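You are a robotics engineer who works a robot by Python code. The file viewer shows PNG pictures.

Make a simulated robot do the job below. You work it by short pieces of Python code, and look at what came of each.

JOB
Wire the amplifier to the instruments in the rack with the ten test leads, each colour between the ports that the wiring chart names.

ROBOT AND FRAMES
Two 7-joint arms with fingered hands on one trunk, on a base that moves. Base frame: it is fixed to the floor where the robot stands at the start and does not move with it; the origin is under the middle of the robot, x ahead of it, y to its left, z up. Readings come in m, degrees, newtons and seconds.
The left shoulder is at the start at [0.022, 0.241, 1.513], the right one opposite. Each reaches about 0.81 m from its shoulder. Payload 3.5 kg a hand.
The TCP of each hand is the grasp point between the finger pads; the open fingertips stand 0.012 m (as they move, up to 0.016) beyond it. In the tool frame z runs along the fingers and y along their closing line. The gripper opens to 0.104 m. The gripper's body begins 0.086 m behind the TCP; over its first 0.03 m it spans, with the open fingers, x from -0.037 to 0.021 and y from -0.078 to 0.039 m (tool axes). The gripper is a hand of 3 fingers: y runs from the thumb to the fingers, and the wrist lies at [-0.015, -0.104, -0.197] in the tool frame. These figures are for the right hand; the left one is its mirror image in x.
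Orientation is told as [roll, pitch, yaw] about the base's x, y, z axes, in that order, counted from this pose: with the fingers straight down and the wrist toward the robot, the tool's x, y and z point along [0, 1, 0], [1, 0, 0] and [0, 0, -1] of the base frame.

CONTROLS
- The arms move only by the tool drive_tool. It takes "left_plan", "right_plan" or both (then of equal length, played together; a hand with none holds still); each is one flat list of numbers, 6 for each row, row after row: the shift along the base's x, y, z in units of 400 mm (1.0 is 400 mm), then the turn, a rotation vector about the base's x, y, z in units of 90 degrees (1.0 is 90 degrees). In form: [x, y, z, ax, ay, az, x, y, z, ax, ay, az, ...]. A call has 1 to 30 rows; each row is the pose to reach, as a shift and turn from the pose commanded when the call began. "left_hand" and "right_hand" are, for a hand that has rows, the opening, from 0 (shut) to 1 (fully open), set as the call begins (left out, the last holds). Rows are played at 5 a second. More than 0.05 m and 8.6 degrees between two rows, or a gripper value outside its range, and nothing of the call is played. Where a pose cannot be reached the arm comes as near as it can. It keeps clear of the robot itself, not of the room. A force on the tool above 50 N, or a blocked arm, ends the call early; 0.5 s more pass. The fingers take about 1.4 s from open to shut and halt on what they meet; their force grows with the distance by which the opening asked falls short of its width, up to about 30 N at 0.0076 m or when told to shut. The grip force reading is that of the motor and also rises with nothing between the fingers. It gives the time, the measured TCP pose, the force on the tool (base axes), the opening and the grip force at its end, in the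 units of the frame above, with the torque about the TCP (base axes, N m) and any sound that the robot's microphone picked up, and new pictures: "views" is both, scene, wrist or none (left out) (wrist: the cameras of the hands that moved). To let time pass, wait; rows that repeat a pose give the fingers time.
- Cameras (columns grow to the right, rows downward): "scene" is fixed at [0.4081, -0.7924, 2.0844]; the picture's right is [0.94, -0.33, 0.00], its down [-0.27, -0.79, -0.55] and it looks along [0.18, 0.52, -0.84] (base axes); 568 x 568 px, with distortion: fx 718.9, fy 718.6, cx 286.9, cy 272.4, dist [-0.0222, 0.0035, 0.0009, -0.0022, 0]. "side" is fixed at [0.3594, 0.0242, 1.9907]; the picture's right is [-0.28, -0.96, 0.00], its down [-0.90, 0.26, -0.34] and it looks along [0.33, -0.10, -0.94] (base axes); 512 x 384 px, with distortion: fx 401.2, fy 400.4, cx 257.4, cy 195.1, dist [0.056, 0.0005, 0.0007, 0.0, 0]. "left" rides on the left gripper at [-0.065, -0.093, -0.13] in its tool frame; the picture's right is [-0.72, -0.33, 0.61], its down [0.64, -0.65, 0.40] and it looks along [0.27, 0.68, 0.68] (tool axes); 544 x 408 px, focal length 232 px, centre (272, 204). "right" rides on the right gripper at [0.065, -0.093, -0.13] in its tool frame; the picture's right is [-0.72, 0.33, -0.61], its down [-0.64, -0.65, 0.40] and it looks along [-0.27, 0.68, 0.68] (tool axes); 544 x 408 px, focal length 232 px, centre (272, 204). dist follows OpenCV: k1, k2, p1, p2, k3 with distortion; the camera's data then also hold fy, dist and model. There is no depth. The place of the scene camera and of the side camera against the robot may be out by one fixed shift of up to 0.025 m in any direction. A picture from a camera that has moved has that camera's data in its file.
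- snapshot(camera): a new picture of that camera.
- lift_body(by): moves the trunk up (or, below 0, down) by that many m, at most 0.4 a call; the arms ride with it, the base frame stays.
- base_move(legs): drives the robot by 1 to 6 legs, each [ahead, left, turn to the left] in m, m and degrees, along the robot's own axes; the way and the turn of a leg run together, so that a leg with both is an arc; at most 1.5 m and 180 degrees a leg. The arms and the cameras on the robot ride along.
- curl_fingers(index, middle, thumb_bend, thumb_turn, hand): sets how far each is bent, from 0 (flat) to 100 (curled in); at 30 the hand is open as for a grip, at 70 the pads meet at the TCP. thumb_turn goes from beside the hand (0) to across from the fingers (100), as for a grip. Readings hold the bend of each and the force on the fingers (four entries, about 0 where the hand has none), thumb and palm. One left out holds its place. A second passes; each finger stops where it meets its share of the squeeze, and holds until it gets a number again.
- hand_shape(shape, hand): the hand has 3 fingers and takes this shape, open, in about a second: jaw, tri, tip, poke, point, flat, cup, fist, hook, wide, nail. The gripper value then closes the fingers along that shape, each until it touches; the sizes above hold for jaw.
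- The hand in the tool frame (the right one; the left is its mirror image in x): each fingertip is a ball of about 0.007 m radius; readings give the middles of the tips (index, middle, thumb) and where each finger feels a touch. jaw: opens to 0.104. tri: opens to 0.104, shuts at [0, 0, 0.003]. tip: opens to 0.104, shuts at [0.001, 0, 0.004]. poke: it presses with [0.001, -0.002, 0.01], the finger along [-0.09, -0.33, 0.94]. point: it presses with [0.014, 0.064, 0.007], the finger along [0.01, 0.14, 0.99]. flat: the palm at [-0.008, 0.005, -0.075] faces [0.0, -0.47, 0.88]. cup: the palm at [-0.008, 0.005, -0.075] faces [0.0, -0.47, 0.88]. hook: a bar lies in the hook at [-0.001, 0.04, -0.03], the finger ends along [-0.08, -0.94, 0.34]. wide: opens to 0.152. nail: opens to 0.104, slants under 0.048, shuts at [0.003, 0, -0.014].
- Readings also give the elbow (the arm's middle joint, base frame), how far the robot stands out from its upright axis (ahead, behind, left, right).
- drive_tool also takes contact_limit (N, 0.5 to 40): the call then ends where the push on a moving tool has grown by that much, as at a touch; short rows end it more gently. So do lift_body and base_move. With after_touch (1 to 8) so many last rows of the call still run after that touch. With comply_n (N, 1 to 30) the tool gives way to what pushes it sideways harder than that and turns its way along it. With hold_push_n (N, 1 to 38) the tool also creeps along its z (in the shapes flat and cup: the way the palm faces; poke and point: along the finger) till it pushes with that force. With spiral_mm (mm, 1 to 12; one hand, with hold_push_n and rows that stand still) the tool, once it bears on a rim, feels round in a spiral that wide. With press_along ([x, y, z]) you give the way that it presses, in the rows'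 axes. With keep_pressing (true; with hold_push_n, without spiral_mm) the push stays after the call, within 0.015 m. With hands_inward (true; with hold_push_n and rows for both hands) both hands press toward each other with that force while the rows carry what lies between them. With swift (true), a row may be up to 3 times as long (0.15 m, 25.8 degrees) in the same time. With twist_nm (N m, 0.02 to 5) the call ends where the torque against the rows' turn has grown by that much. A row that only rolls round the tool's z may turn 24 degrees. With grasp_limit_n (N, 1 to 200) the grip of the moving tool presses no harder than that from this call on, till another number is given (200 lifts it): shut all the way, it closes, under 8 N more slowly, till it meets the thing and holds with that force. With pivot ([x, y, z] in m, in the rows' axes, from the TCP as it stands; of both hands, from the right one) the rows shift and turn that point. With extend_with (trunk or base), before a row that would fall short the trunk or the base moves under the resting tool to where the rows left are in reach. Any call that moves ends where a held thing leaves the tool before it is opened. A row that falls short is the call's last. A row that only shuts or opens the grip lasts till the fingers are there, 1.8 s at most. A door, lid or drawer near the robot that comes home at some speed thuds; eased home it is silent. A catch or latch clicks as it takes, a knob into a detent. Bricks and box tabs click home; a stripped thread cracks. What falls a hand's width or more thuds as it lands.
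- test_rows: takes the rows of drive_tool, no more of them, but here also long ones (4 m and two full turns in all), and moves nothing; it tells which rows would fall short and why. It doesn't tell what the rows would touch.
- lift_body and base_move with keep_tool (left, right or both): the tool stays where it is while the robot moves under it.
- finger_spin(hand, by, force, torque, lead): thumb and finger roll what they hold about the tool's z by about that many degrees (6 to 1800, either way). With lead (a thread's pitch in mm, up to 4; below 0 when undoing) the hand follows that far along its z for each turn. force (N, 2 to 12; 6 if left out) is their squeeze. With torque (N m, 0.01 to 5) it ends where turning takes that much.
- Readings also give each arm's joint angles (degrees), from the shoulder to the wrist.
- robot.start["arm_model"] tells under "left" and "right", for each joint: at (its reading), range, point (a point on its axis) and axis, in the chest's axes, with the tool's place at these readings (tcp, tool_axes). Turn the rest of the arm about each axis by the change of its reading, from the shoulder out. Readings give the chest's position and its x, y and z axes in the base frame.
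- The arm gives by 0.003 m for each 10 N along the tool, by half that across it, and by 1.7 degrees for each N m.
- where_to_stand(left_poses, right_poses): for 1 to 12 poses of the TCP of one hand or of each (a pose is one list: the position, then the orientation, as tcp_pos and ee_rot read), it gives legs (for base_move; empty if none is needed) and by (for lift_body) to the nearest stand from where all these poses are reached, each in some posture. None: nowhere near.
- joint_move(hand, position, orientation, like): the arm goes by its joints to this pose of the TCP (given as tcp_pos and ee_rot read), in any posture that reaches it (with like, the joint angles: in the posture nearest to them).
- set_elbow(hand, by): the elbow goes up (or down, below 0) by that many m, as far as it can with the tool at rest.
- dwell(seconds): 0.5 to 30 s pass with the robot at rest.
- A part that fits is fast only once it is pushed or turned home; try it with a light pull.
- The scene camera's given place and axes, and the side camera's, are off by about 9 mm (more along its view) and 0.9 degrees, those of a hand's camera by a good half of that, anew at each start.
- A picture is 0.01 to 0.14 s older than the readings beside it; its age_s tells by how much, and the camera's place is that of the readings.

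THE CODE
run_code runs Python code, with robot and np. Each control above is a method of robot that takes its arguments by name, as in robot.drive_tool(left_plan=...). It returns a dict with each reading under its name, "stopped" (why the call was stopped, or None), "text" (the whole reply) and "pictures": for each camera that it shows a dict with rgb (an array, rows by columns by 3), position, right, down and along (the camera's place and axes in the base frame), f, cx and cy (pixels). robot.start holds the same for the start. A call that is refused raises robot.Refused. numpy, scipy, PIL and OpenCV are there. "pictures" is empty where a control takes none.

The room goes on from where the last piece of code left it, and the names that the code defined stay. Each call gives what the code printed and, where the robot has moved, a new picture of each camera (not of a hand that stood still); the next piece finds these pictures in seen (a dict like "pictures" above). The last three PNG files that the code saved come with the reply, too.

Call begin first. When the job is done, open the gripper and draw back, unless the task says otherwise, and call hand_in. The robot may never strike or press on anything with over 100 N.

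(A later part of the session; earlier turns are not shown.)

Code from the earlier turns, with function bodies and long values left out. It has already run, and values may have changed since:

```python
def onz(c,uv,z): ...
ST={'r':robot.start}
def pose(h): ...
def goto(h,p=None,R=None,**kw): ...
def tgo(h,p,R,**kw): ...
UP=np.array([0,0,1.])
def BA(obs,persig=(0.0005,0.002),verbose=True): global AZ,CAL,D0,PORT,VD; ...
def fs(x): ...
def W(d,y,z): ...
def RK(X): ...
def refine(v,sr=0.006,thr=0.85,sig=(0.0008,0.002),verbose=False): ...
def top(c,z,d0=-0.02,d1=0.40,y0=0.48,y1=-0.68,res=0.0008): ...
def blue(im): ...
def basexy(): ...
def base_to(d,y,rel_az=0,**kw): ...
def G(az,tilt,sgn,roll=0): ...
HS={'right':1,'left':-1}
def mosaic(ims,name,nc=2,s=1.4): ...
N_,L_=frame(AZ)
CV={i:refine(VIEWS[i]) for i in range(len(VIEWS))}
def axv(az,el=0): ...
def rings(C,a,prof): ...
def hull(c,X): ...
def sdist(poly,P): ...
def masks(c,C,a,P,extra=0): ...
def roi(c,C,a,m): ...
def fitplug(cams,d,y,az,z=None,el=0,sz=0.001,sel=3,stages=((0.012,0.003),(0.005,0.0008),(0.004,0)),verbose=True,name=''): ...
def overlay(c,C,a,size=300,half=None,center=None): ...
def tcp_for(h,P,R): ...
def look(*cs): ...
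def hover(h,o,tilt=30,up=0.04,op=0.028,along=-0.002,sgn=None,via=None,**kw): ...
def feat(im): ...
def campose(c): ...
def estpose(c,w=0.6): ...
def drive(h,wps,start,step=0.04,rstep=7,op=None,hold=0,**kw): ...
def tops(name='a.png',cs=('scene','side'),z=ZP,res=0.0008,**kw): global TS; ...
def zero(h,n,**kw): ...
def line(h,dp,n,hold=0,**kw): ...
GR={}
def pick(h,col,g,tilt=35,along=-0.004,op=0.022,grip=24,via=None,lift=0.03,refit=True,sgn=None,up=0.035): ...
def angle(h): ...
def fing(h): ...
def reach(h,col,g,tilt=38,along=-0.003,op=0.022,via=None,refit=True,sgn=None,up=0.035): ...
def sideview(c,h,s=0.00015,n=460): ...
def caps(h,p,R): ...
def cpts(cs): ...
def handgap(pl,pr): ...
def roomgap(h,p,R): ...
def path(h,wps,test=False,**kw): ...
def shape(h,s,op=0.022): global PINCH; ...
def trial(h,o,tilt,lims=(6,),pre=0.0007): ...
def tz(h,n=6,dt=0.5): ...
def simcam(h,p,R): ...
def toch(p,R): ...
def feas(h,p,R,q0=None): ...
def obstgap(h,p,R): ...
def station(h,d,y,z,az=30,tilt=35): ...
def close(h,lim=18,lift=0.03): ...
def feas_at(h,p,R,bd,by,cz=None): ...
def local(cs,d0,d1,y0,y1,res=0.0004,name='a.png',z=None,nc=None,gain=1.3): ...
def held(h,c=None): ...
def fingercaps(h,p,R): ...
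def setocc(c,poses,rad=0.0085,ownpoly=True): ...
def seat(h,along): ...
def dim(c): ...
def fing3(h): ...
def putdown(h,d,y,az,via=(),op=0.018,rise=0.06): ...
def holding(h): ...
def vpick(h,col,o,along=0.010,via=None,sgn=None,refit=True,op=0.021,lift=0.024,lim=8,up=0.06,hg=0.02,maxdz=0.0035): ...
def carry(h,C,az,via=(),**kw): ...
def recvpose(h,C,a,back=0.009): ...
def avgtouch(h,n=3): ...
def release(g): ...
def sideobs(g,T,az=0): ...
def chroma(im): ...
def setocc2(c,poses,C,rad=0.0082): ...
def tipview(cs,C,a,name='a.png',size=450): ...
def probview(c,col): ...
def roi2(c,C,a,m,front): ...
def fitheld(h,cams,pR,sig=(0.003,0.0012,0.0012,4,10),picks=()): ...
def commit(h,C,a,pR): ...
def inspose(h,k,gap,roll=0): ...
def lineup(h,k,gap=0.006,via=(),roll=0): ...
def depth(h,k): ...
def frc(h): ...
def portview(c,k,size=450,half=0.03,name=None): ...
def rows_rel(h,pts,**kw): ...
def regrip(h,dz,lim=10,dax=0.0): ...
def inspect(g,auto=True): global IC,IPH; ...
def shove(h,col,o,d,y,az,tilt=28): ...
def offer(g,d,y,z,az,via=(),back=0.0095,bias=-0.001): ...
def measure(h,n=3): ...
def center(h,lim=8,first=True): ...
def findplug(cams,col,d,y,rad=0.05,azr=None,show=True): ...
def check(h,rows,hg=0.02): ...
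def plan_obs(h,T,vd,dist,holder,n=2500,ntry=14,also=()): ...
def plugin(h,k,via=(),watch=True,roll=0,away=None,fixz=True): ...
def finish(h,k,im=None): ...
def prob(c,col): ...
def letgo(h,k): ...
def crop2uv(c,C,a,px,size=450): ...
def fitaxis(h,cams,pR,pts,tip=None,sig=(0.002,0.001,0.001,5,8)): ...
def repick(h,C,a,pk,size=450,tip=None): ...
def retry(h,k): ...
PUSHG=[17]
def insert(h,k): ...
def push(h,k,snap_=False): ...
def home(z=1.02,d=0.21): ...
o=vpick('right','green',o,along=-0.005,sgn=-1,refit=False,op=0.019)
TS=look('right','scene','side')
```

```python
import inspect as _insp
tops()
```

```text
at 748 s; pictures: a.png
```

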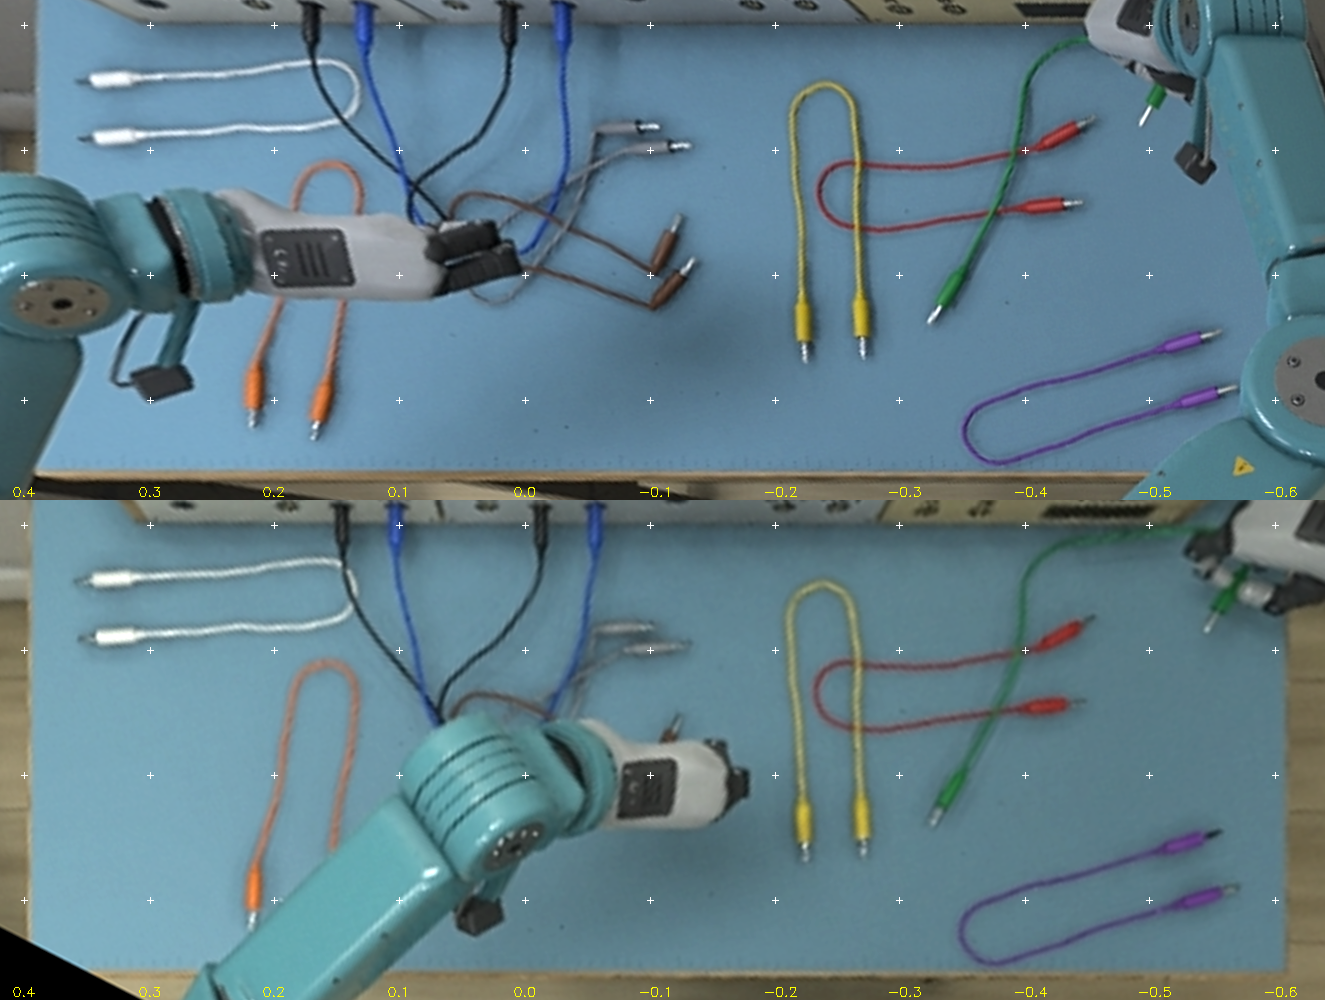

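```python
def tcarry(h,pts):
    g=GR[h];wps=[]
    for Cc,aa in pts:
        R=G(aa,0,g['sgn']);wps.append((Cc-R@g['C'],R))
    return path(h,wps,test=True)['text']
tgo('left',W(0.2,0.17,1.05),G(5,25,-1))
fing('right')
pts=[(W(0.13,-0.48,1.02),145),(W(0.2,-0.40,1.12),130),(W(0.29,-0.30,1.14),110),(W(0.295,-0.16,1.06),95),(W(0.295,-0.05,0.94),90),(W(0.295,-0.01,0.85),90)]
for i in range(1,len(pts)+1):print(i,tcarry('right',pts[:i])[:400])
```

```text
op 0.0036 gf 8.1 ff 7.6 7.6 tips [0.0041, 0.0071, -0.0139] [0.0039, -0.0123, -0.015] touch [[0.0025, 0.0021, -0.0094], None, [0.0027, -0.0069, -0.0111]] ang [42, 36] F [0.4, 0.8, -0.4] RK [ 0.0675 -0.5343  0.8886]  
1 every row is in reach
right fingertips at the last pose, as now bent (base frame): [[0.742, -0.348, 1.024], [0.75, -0.362, 1.069], [0.734, -0.366, 1.025]]
2 every row is in reach
right fingertips at the last pose, as now bent (base frame): [[0.66, -0.284, 1.124], [0.664, -0.299, 1.169], [0.648, -0.299, 1.125]]
3 every row is in reach
right fingertips at the last pose, as now bent (base frame): [[0.555, -0.205, 1.144], [0.553, -0.22, 1.189], [0.538, -0.214, 1.145]]
4 every row is in reach
right fingertips at the last pose, as now bent (base frame): [[0.525, -0.07, 1.064], [0.52, -0.085, 1.109], [0.507, -0.075, 1.065]]
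5 right hand would fall short: row 22 (row 22: joint 2 at its end (1 is at the shoulder); short by 0.021 m and 1.0 degrees; no clear posture reaches the last pose from here; it does with the base 0.0 m ahead and 0.1 to the left; it does with the tool turned by [9.0, 12.0, 0.0] degrees about the base axes; with extend_with the robot looks for a place from which the rows are in reach)
right fingertips
6 right hand would fall short: row 22, 23, 24, 25 (row 22: joint 2 at its end (1 is at the shoulder); short by 0.021 m and 1.0 degrees; no clear posture reaches the last pose from here; it does with the base 0.0 m ahead and 0.1 to the left; it does with the tool turned by [17.0, 25.0, 0.0] degrees about the base axes; with extend_with the robot looks for a place from which the rows are in reach)
rig
at 753 s; pictures: scene, left, side
```

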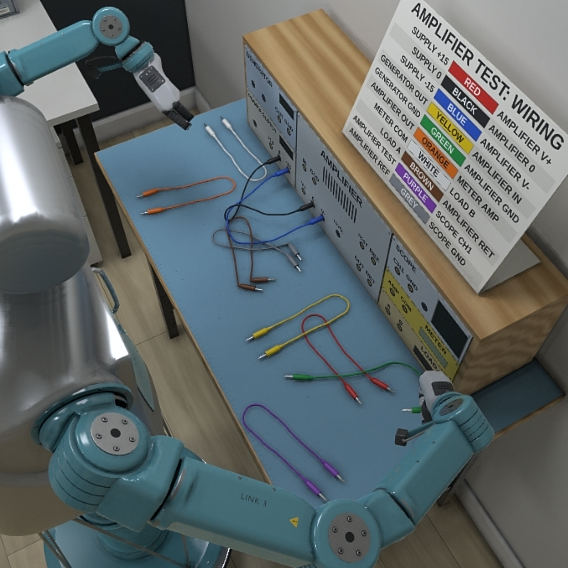

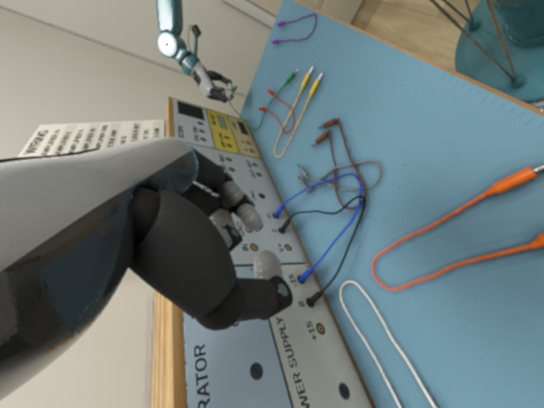

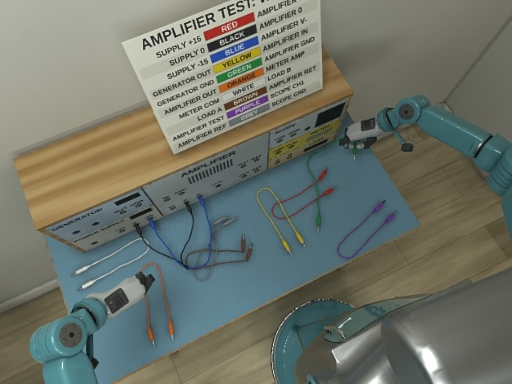

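```python
carry('right',pts[1][0],pts[1][1],via=pts[:1],step=0.02)
carry('right',W(0.28,-0.31,1.14),110,step=0.02)
tops()
```

```text
op 0.0036 gf 8.0 ff 7.8 7.7 tips [0.0041, 0.0071, -0.0139] [0.0039, -0.0123, -0.015] touch [[0.0023, 0.0017, -0.0102], None, [0.003, -0.0072, -0.0112]] ang [34, 37] F [-0.7, 0.0, 0.5] RK [ 0.1936 -0.4055  1.1105]  
 op 0.0036 gf 8.1 ff 7.7 7.5 tips [0.0041, 0.0071, -0.0139] [0.0039, -0.0123, -0.015] touch [[0.0025, 0.0021, -0.01], None, [0.0032, -0.007, -0.0111]] ang [38, 36] F [-0.4, 0.0, 0.4] RK [ 0.2765 -0.3146  1.1297]
at 759 s; pictures: scene, right, side, a.png
```

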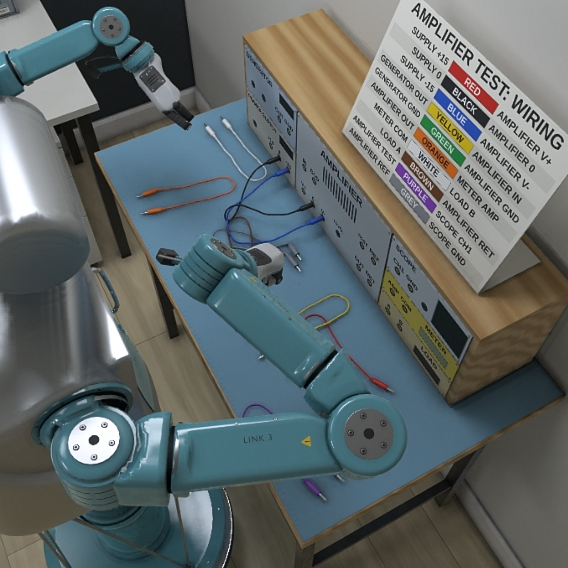

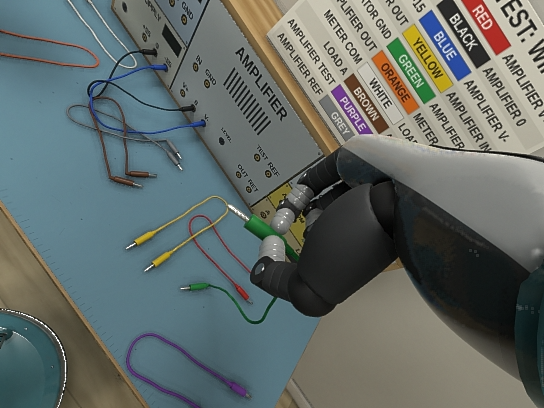

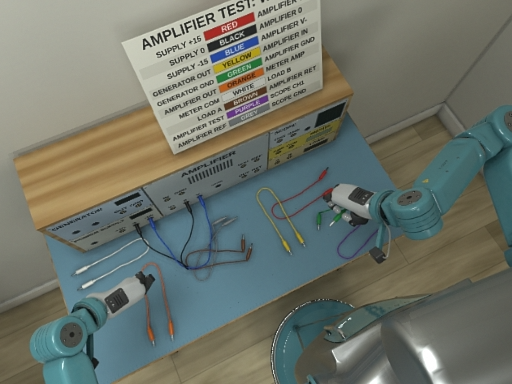

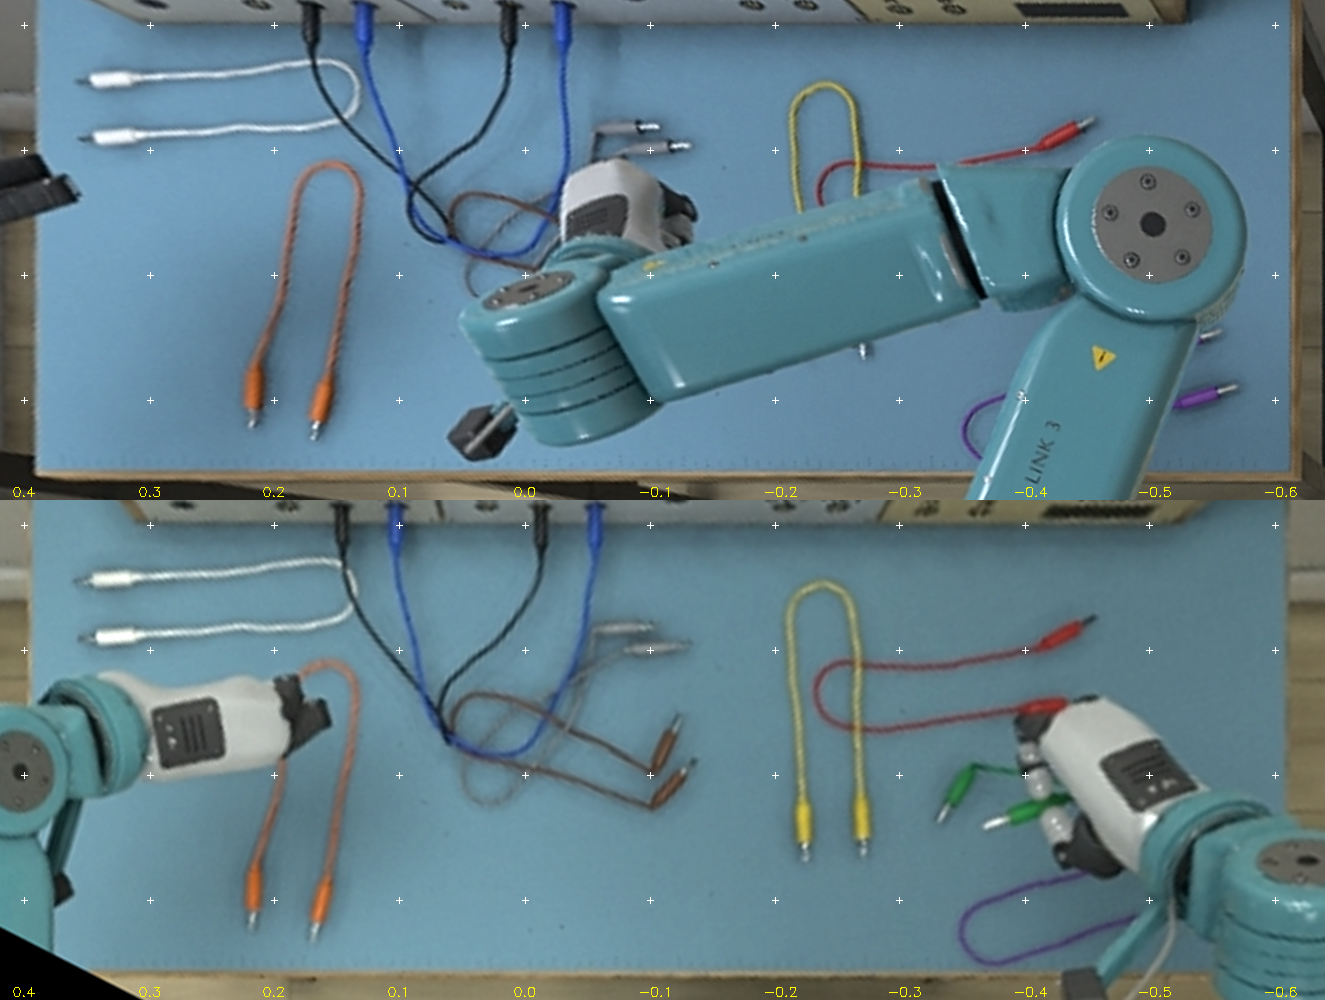

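```python
tgo('left',W(0.2,0.06,1.08),G(5,25,-1))
base_to(0.62,-0.14)
fing('right')
pts=[(W(0.29,-0.12,1.04),95),(W(0.29,-0.04,0.93),90),(W(0.29,-0.01,0.86),90)]
print(tcarry('right',pts)[:300])
carry('right',*pts[-1],via=pts[:-1],step=0.02)
tops()
```

```text
base [ 0.6247 -0.137   0.    ] -0.30982452317452136 None
 op 0.0037 gf 8.6 ff 7.5 7.4 tips [0.0045, 0.0076, -0.014] [0.0028, -0.0114, -0.0153] touch [[0.0006, 0.0033, -0.0084], None, [0.001, -0.0049, -0.0105]] ang [52, 36] F [1.0, -0.8, 0.3] RK [ 0.2769 -0.1863  1.13  ]  
every row is in reach
right fingertips at the last pose, as now bent (base frame): [[0.504, 0.077, 0.863], [0.497, 0.062, 0.909], [0.485, 0.072, 0.865]]
 op 0.0037 gf 7.3 ff 7.3 7.2 tips [0.0045, 0.0076, -0.014] [0.0028, -0.0114, -0.0153] touch [[0.0014, 0.0034, -0.009], None, [0.0009, -0.006, -0.0113]] ang [50, 37] F [-0.3, -0.6, -0.9] RK [ 0.2887 -0.0165  0.8502]
at 767 s; pictures: scene, right, left, side, a.png
```

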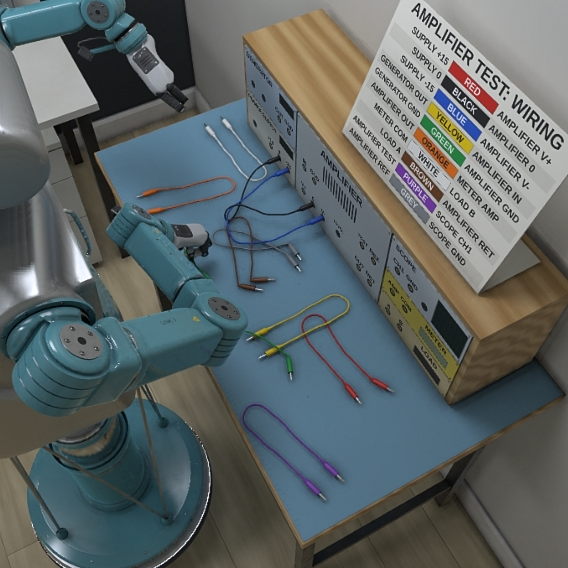

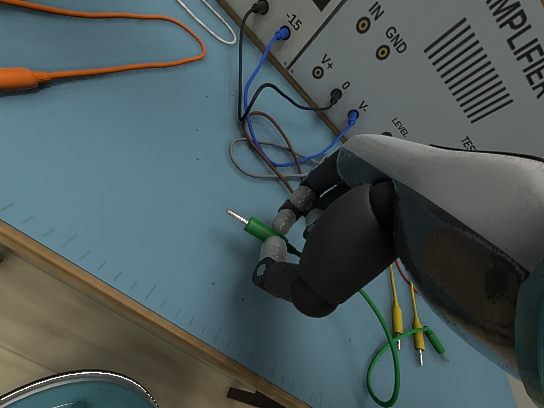

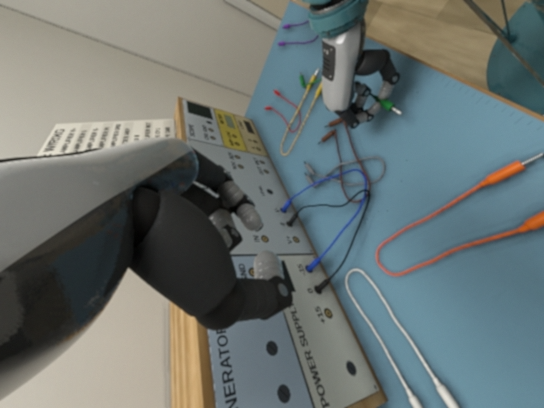

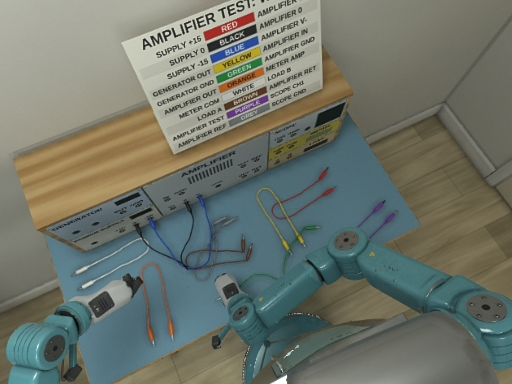

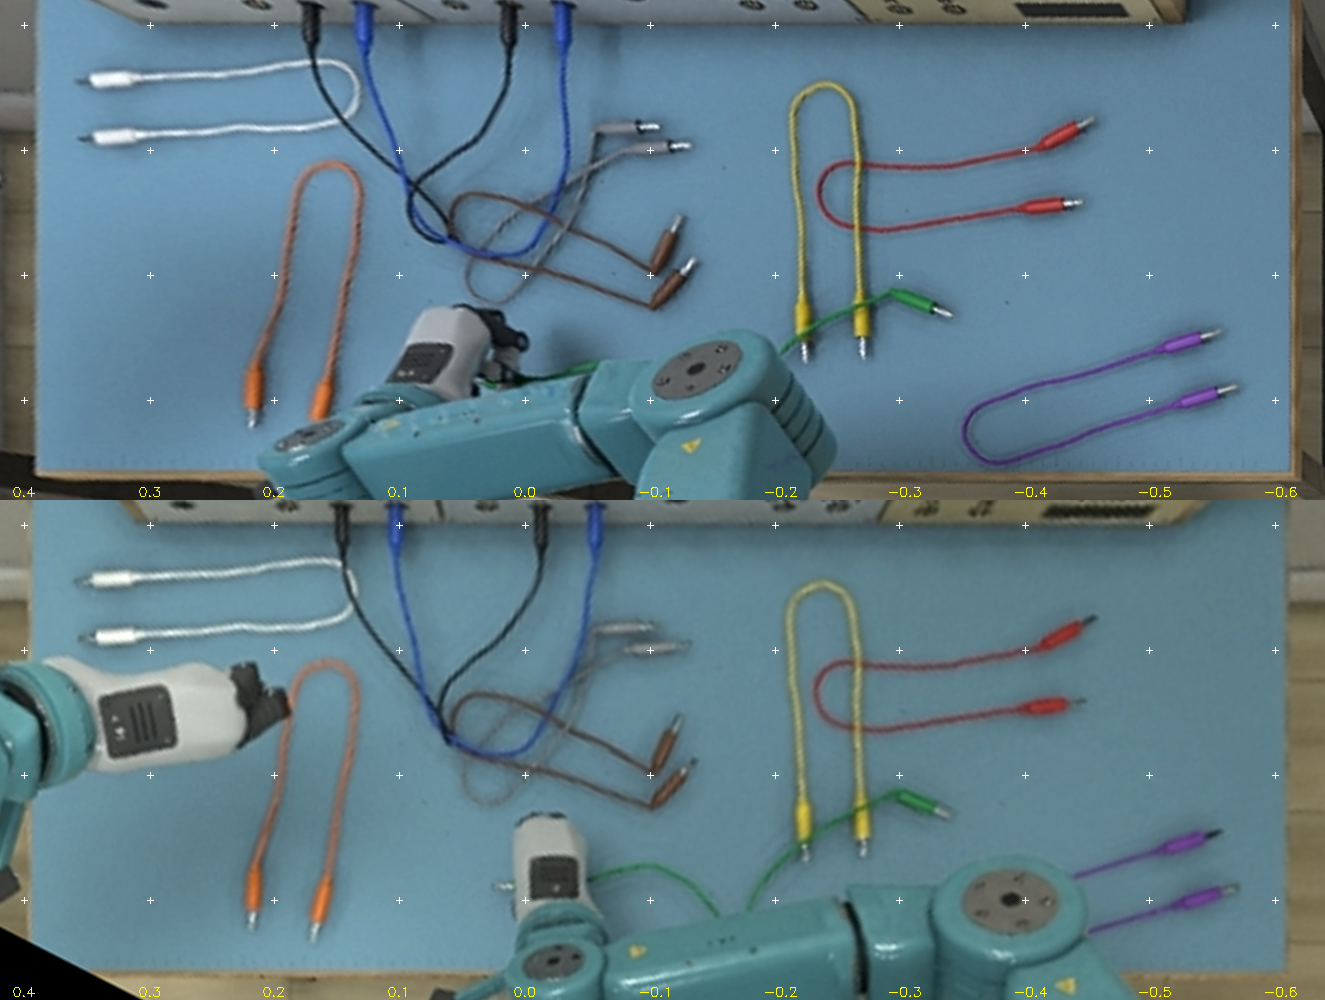

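```python
print(tcarry('right',[(W(0.28,0.04,0.84),85)])[:200])
putdown('right',0.28,0.04,85)
goto('right',W(0.27,-0.05,0.98),G(-60,0,1))
tgo('right',W(0.2,-0.40,0.96),G(-75,0,1))
TS=look('right','scene','side')
o=findplug(TS[:1],'red',0.144,-0.415,rad=0.02)
o_b=findplug(TS[:1],'red',0.088,-0.428,rad=0.02)
tops()
```

```text
every row is in reach
right fingertips at the last pose, as now bent (base frame): [[0.505, 0.126, 0.842], [0.496, 0.112, 0.888], [0.485, 0.123, 0.844]]
 op 0.0037 gf 7.8 ff 7.3 7.3 tips [0.0045, 0.0076, -0.014] [0.0028, -0.0114, -0.0153] touch [[0.0011, 0.0041, -0.01], None, [0.001, -0.0063, -0.0109]] ang [49, 41] F [0.4, -0.5, -0.4] RK [0.2797 0.0317 0.8268]  
red 0.85 d 0.1444 y -0.4154 z 0.8258 az -83.2 el 0.3 [('right', 0.88)]
no view
Traceback (most recent call last):
  File "code96", line 8, in <module>
    o_b=findplug(TS[:1],'red',0.088,-0.428,rad=0.02)
  File "code75", line 13, in findplug
    if show:mosaic([overlay(c,o['C'],o['a'],250) for c in cams],'f.png',len(cams),1)
                              ~^^^^^
TypeError: 'NoneType' object is not subscriptable
at 776 s; pictures: scene, right, side, f.png
```

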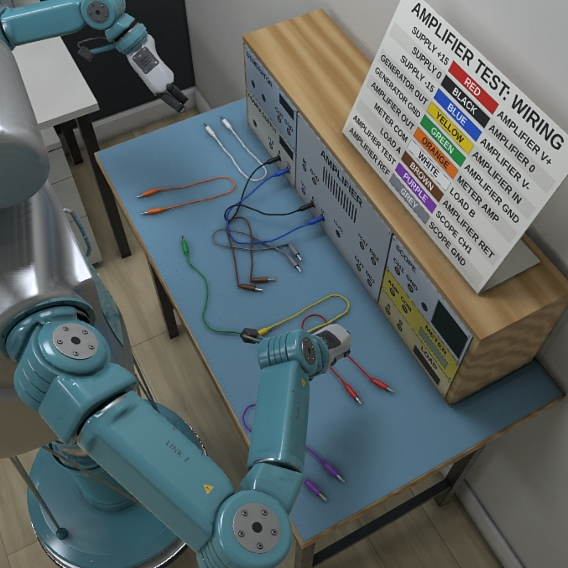

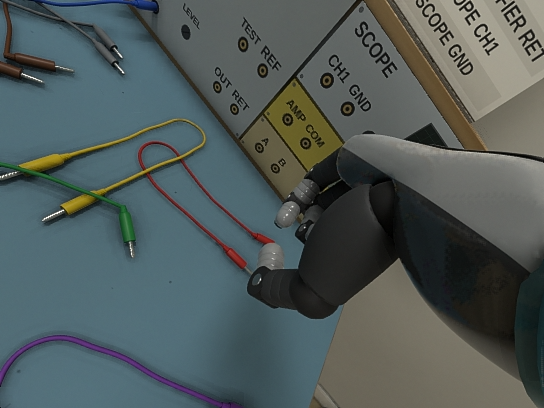

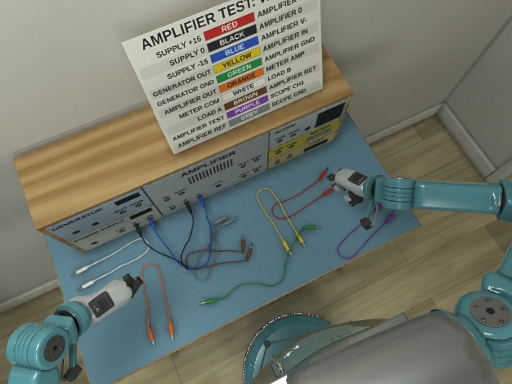

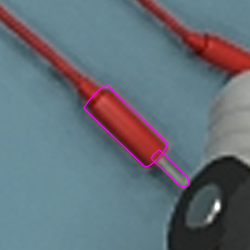

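```python
o=vpick('right','red',o,along=0.010,refit=False)
pts=[(W(0.15,-0.48,0.85),-85),(W(0.16,-0.55,0.86),-85)]
print(tcarry('right',pts)[:200])
carry('right',*pts[-1],via=pts[:-1],step=0.02)
tops()
```

```text
touch dz 0.0006 None True
 op 0.0048 gf 8.3 ff 7.0 6.4 tips [0.0031, 0.0083, -0.014] [0.0036, -0.0113, -0.0146] touch [[0.0022, 0.004, -0.0119], None, [0.0034, -0.007, -0.012]] ang [26, 31] F [0.5, 0.3, -0.5] RK [ 0.141  -0.4288  0.8352]  
every row is in reach
right fingertips at the last pose, as now bent (base frame): [[0.731, -0.436, 0.863], [0.724, -0.45, 0.909], [0.712, -0.442, 0.865]]
 op 0.0048 gf 8.1 ff 7.0 6.4 tips [0.0031, 0.0083, -0.014] [0.0036, -0.0113, -0.0146] touch [[0.003, 0.0038, -0.0122], None, [0.0024, -0.0071, -0.0124]] ang [22, 28] F [0.1, -0.6, 0.1] RK [ 0.1575 -0.5625  0.8505]
at 787 s; pictures: scene, right, side, a.png
```

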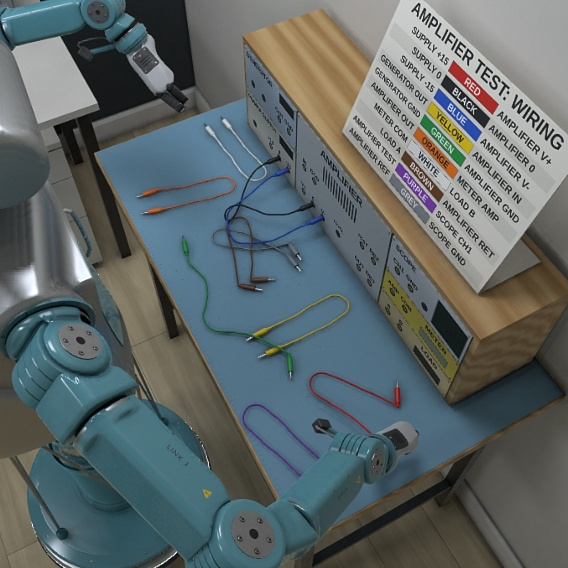

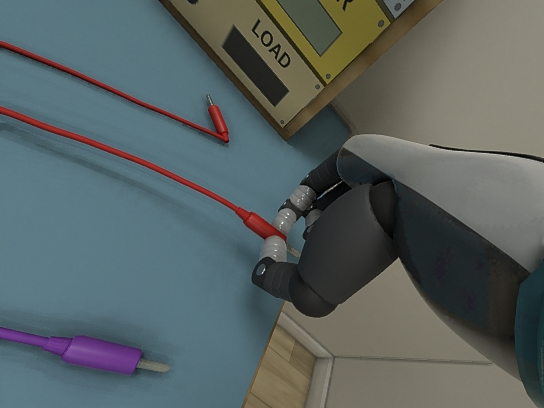

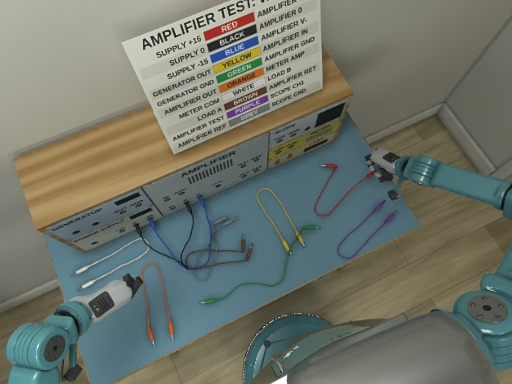

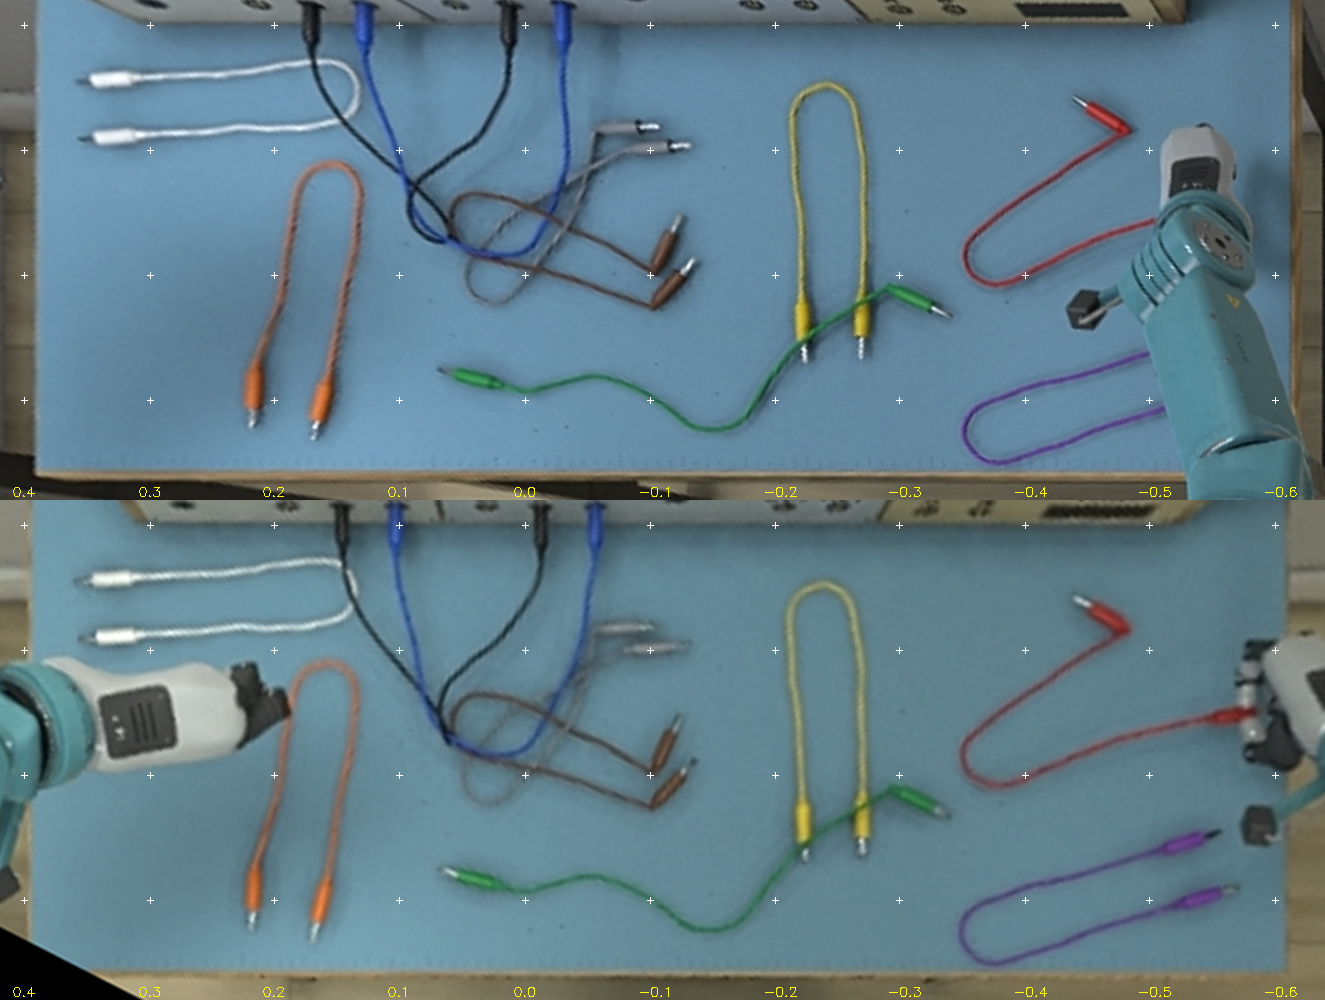

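```python
shape('left','tip',0.024)
pts=[(W(0.17,-0.52,0.96),-75),(W(0.17,-0.42,1.07),-50),(W(0.15,-0.26,1.07),-25),(W(0.14,-0.12,0.98),-20),(W(0.135,-0.10,0.925),-20)]
print(tcarry('right',pts)[:200])
carry('right',*pts[-2],via=pts[:-2],step=0.02)
tgo('left',W(0.24,0.06,1.04),G(-10,45,-1))
tops()
```

```text
every row is in reach
right fingertips at the last pose, as now bent (base frame): [[0.673, 0.027, 0.93], [0.685, 0.015, 0.975], [0.672, 0.007, 0.93]]
 op 0.0032 gf 8.3 ff 6.7 6.5 tips [0.004, 0.008, -0.0126] [0.0043, -0.0099, -0.0148] touch [[0.0044, 0.0021, -0.0119], None, [0.0039, -0.0059, -0.0105]] ang [7, 47] F [-1.8, -0.4, -0.5] RK [ 0.1263 -0.1228  0.9699]
at 802 s; pictures: scene, right, left, side, a.png
```

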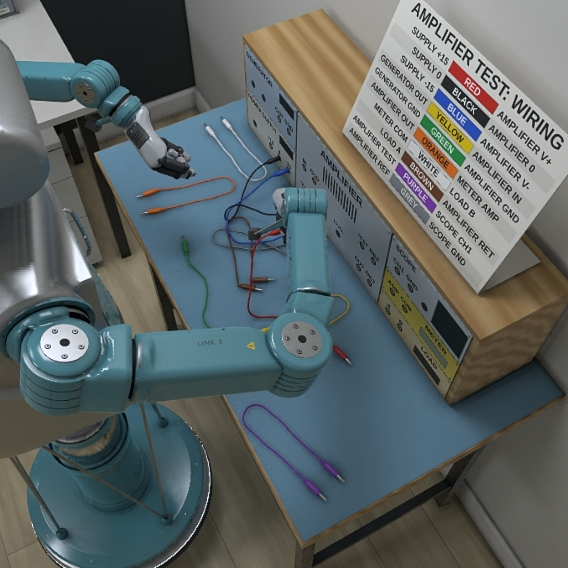

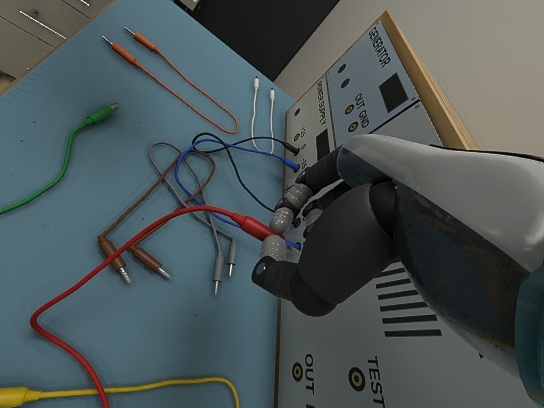

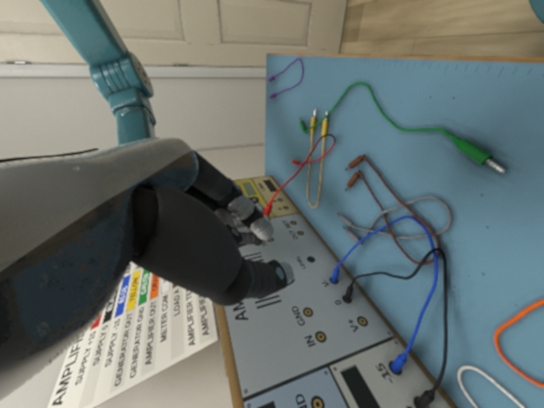

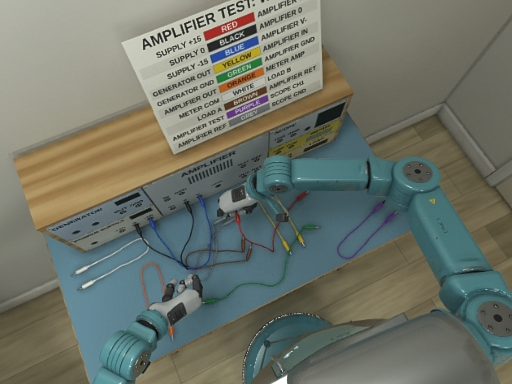

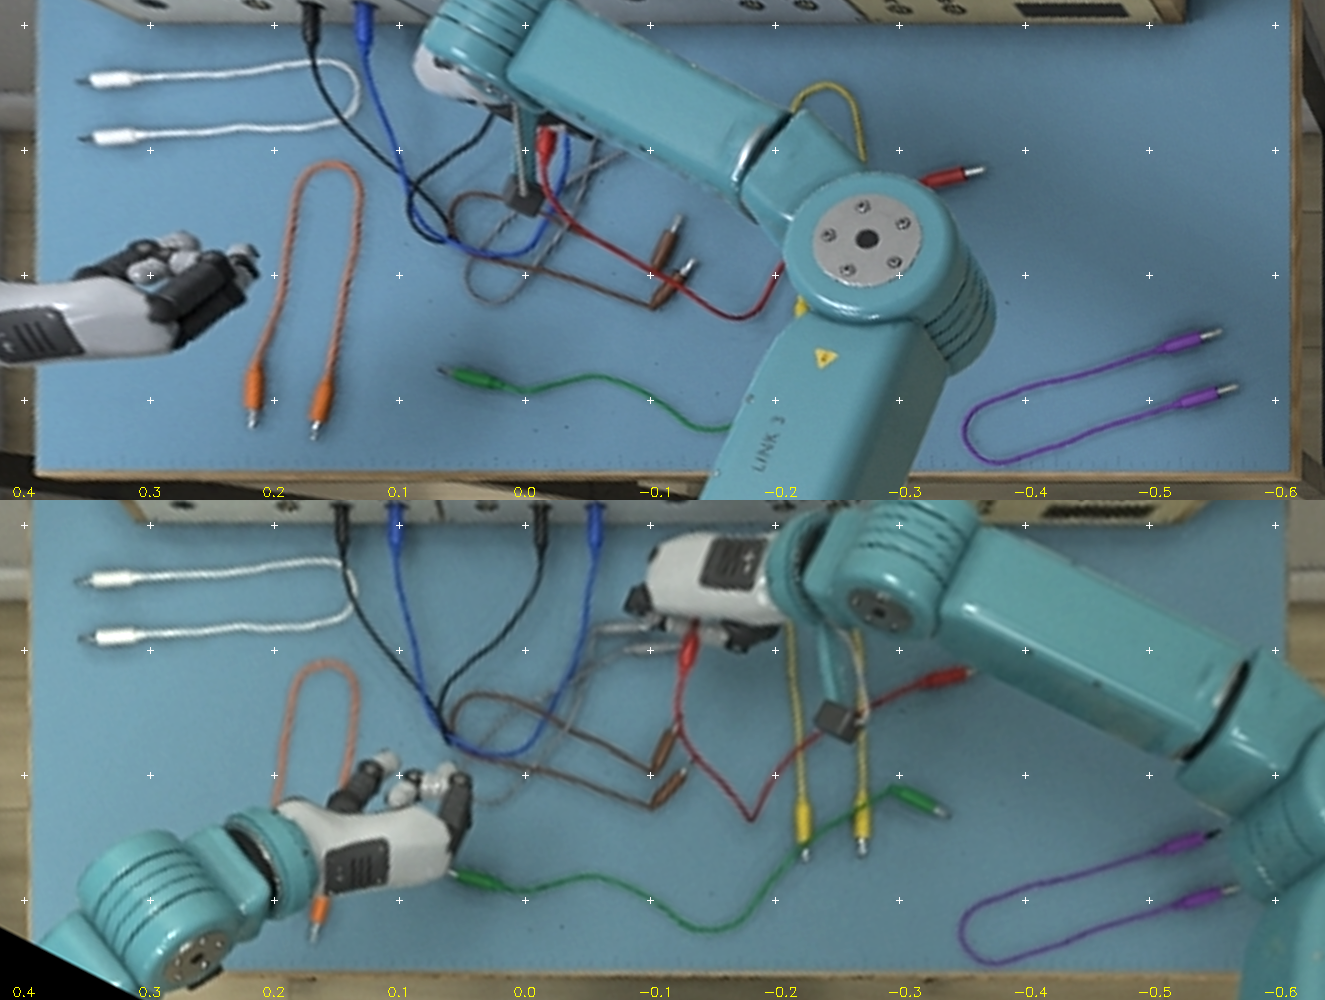

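```python
offer('right',0.135,-0.10,0.925,-20)
C,a=inspect('right')
```

```text
op 0.003 gf 8.0 ff 8.2 7.8 tips [0.0043, 0.0075, -0.0138] [0.0044, -0.0112, -0.0152] touch [[0.0029, 0.0032, -0.01], None, [0.0033, -0.006, -0.0116]] ang [41, 35] F [-0.6, 0.0, 0.1] RK [ 0.1222 -0.102   0.9155]  
held fit [ 2.2  0.1 -0.7  0.3 15.2] [('right', 0.039), ('left', 0.062)] tip [ 0.1038 -0.1092  0.9314] az -19.5 el 14.8
 off 0.6 4.7;
 op 0.0066 gf 4.5 ff 4.3 4.5 tips [-0.0005, 0.0099, 0.0043] [-0.0014, -0.0116, 0.0035] touch [[-0.0003, 0.0064, 0.0028], None, [-0.0011, -0.0047, 0.0044]] ang [-23, 7] F [-0.2, 0.0, 0.0] RK [ 0.1422 -0.0957  0.9222]  
 op 0.0056 gf 8.1 ff 6.6 6.9 tips [-0.0005, 0.0099, 0.0043] [-0.0009, -0.0093, 0.0027] touch [[-0.0006, 0.0058, 0.0035], None, [-0.0013, -0.0052, 0.0029]] ang [-11, 3] F [-1.1, 1.1, 0.0] RK [ 0.1432 -0.095   0.9226]  
held fit [-2.8 -0.7 -0.3 -6.9  2.8] [('right', 0.031), ('right', 0.03)] tip [ 0.1052 -0.1045  0.9289] az -12.3 el 12.1
at 818 s; pictures: scene, right, left, side, o.png, a.png
```

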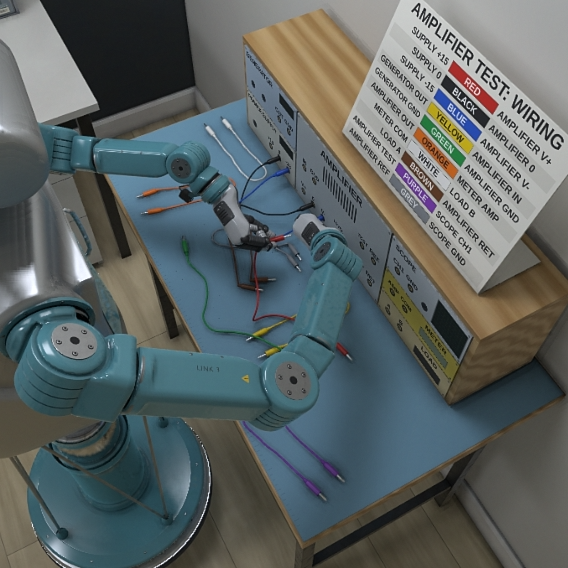

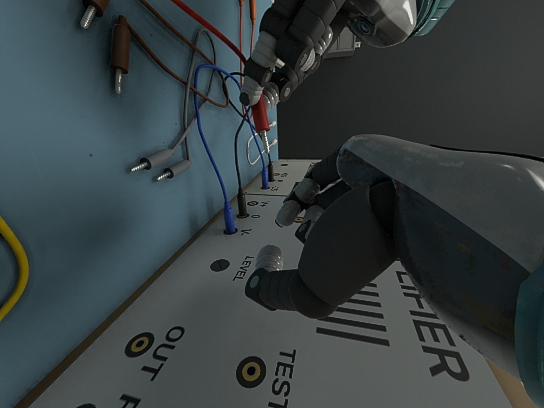

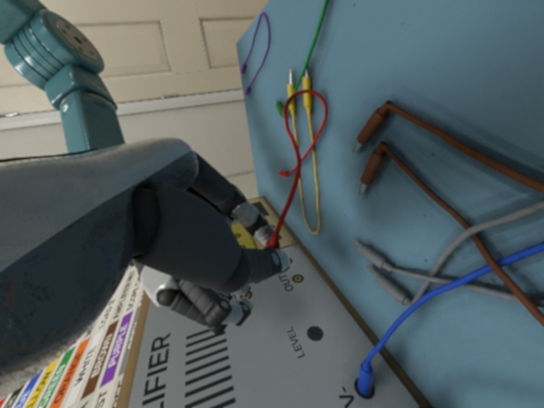

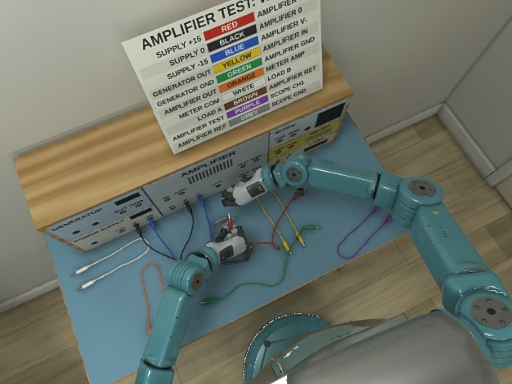

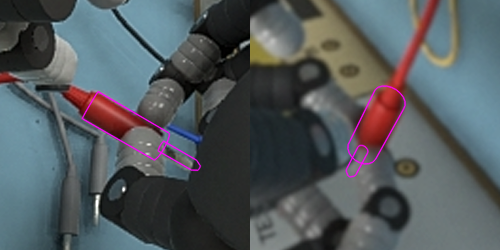

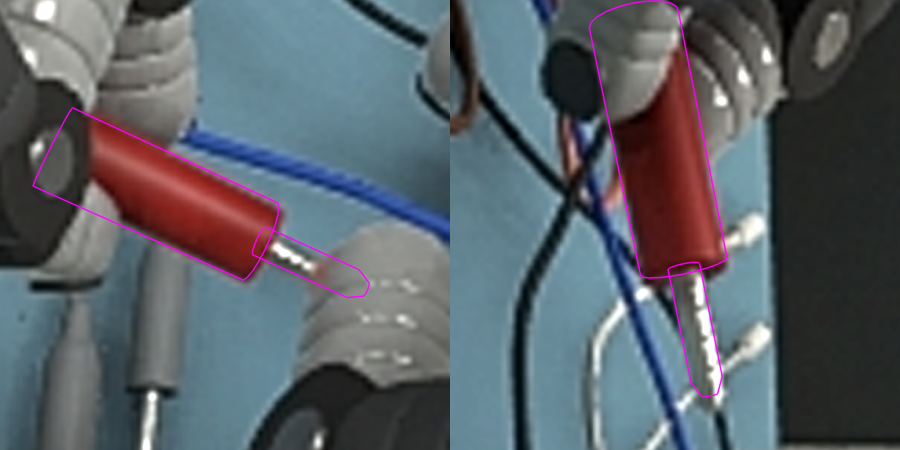

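```python
def over(h,k,dd=0.04,dz=0.055):
    pi,Ri=inspose(h,k,0.006);return [(pi-N_*dd+UP*dz,Ri)]
plugin('left','V+',via=over('left','V+'))
```

```text
corr [0.0003 0.0009 0.    ]
 op 0.006 gf 8.2 ff 7.5 7.5 tips [-0.0005, 0.0099, 0.0043] [-0.0013, -0.0107, 0.0038] touch [[-0.0011, 0.0054, 0.0037], None, [-0.0005, -0.0051, 0.0036]] ang [-8, -2] F [0.4, -0.5, 0.0] RK [0.0464 0.0315 0.8651]  
tip - port [0.0073 0.002  0.0001]
held fit [ 1.5  0.   0.5  0.  -0.3] [('right', 0.039)] tip [0.0057 0.0304 0.8638] az -0.1 el 0.2
first touch [-0.0045 -0.0007 -0.0009] [ 0.7 -0.5 -0.2] 
 push [-0.0096 -0.0007 -0.0026] [ 5.1 -0.  -0.4] None  
Traceback (most recent call last):
  File "code79", line 37, in plugin
    finish(h,k,im)
    ~~~~~~^^^^^^^^
  File "code79", line 39, in finish
    insert(h,k);letgo(h,k)
    ~~~~~~^^^^^
  File "code84", line 8, in insert
    push(h,k,'snap' in str(r.get('heard','')))
    ~~~~^^^^^^^^^^^^^^^^^^^^^^^^^^^^^^^^^^^^^^
  File "code84", line 17, in push
    if not holding(h):raise RuntimeError('lost while pushing')
                      ^^^^^^^^^^^^^^^^^^^^^^^^^^^^^^^^^^^^^^^^
RuntimeError: lost while pushing
at 829 s; pictures: scene, right, left, side, b.png
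```

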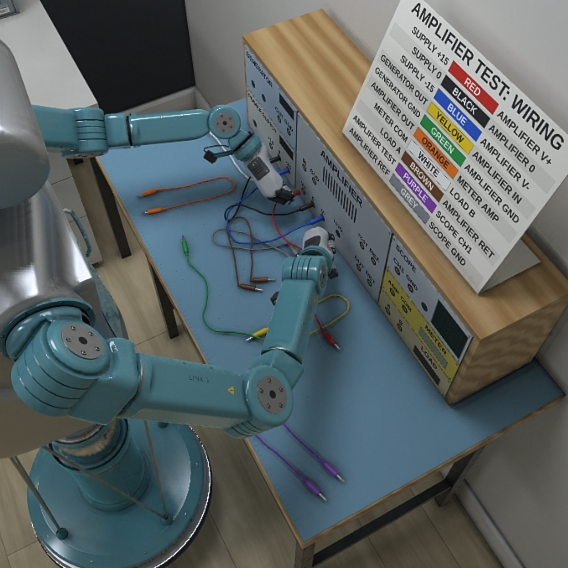

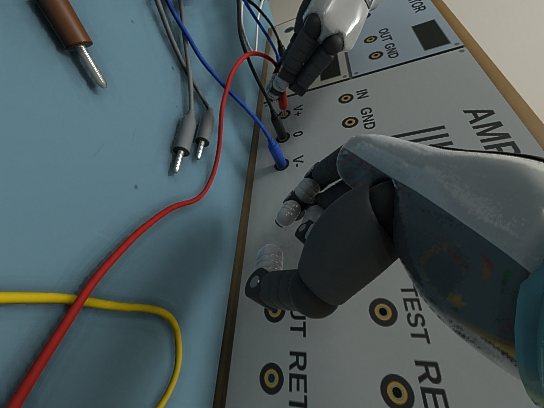

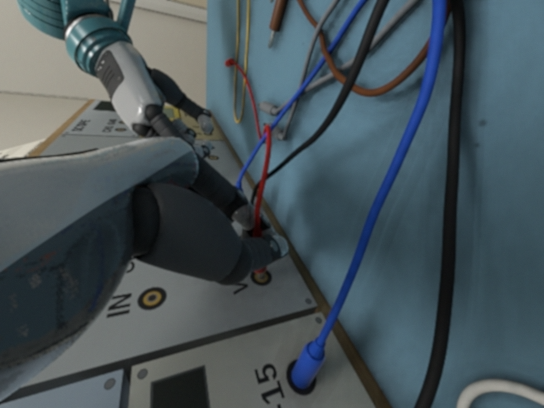

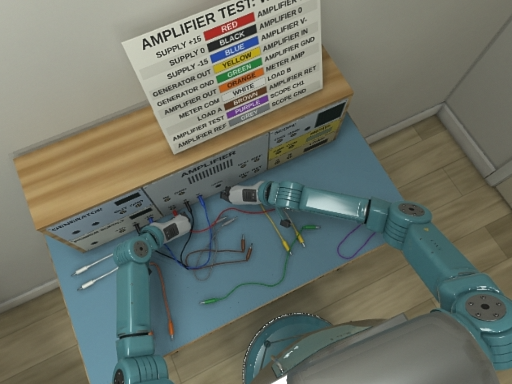

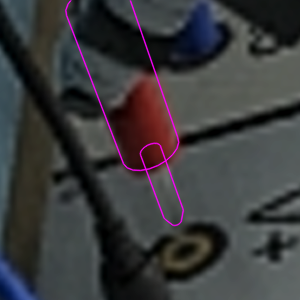

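```python
fing('left');print(ST['r']['left_finger forces'])
cs=look('right','left','scene')
mosaic([portview(c,'V+',450,0.04) for c in cs],'a.png',3,1)
print(GR['left'],PUSHG)
```

```text
op 0.0026 gf 17.0 ff 14.4 0.0 tips [-0.0025, 0.005, 0.0037] [-0.0044, -0.002, 0.001] touch [[-0.0016, 0.0032, -0.0014], None, None] ang None F [-4.99, -0.92, -0.38] RK [0.0314 0.029  0.8638]  
[14.4, 0.0, 0.1, 0.0, 0.0, 0.0]
{'col': 'red', 'sgn': -1, 'a': array([ 0.7862, -0.1198,  0.6063]), 's': -0.0095, 'C': array([ 0.0065, -0.0001,  0.008 ])} [17]
at 829 s; pictures: a.png
```

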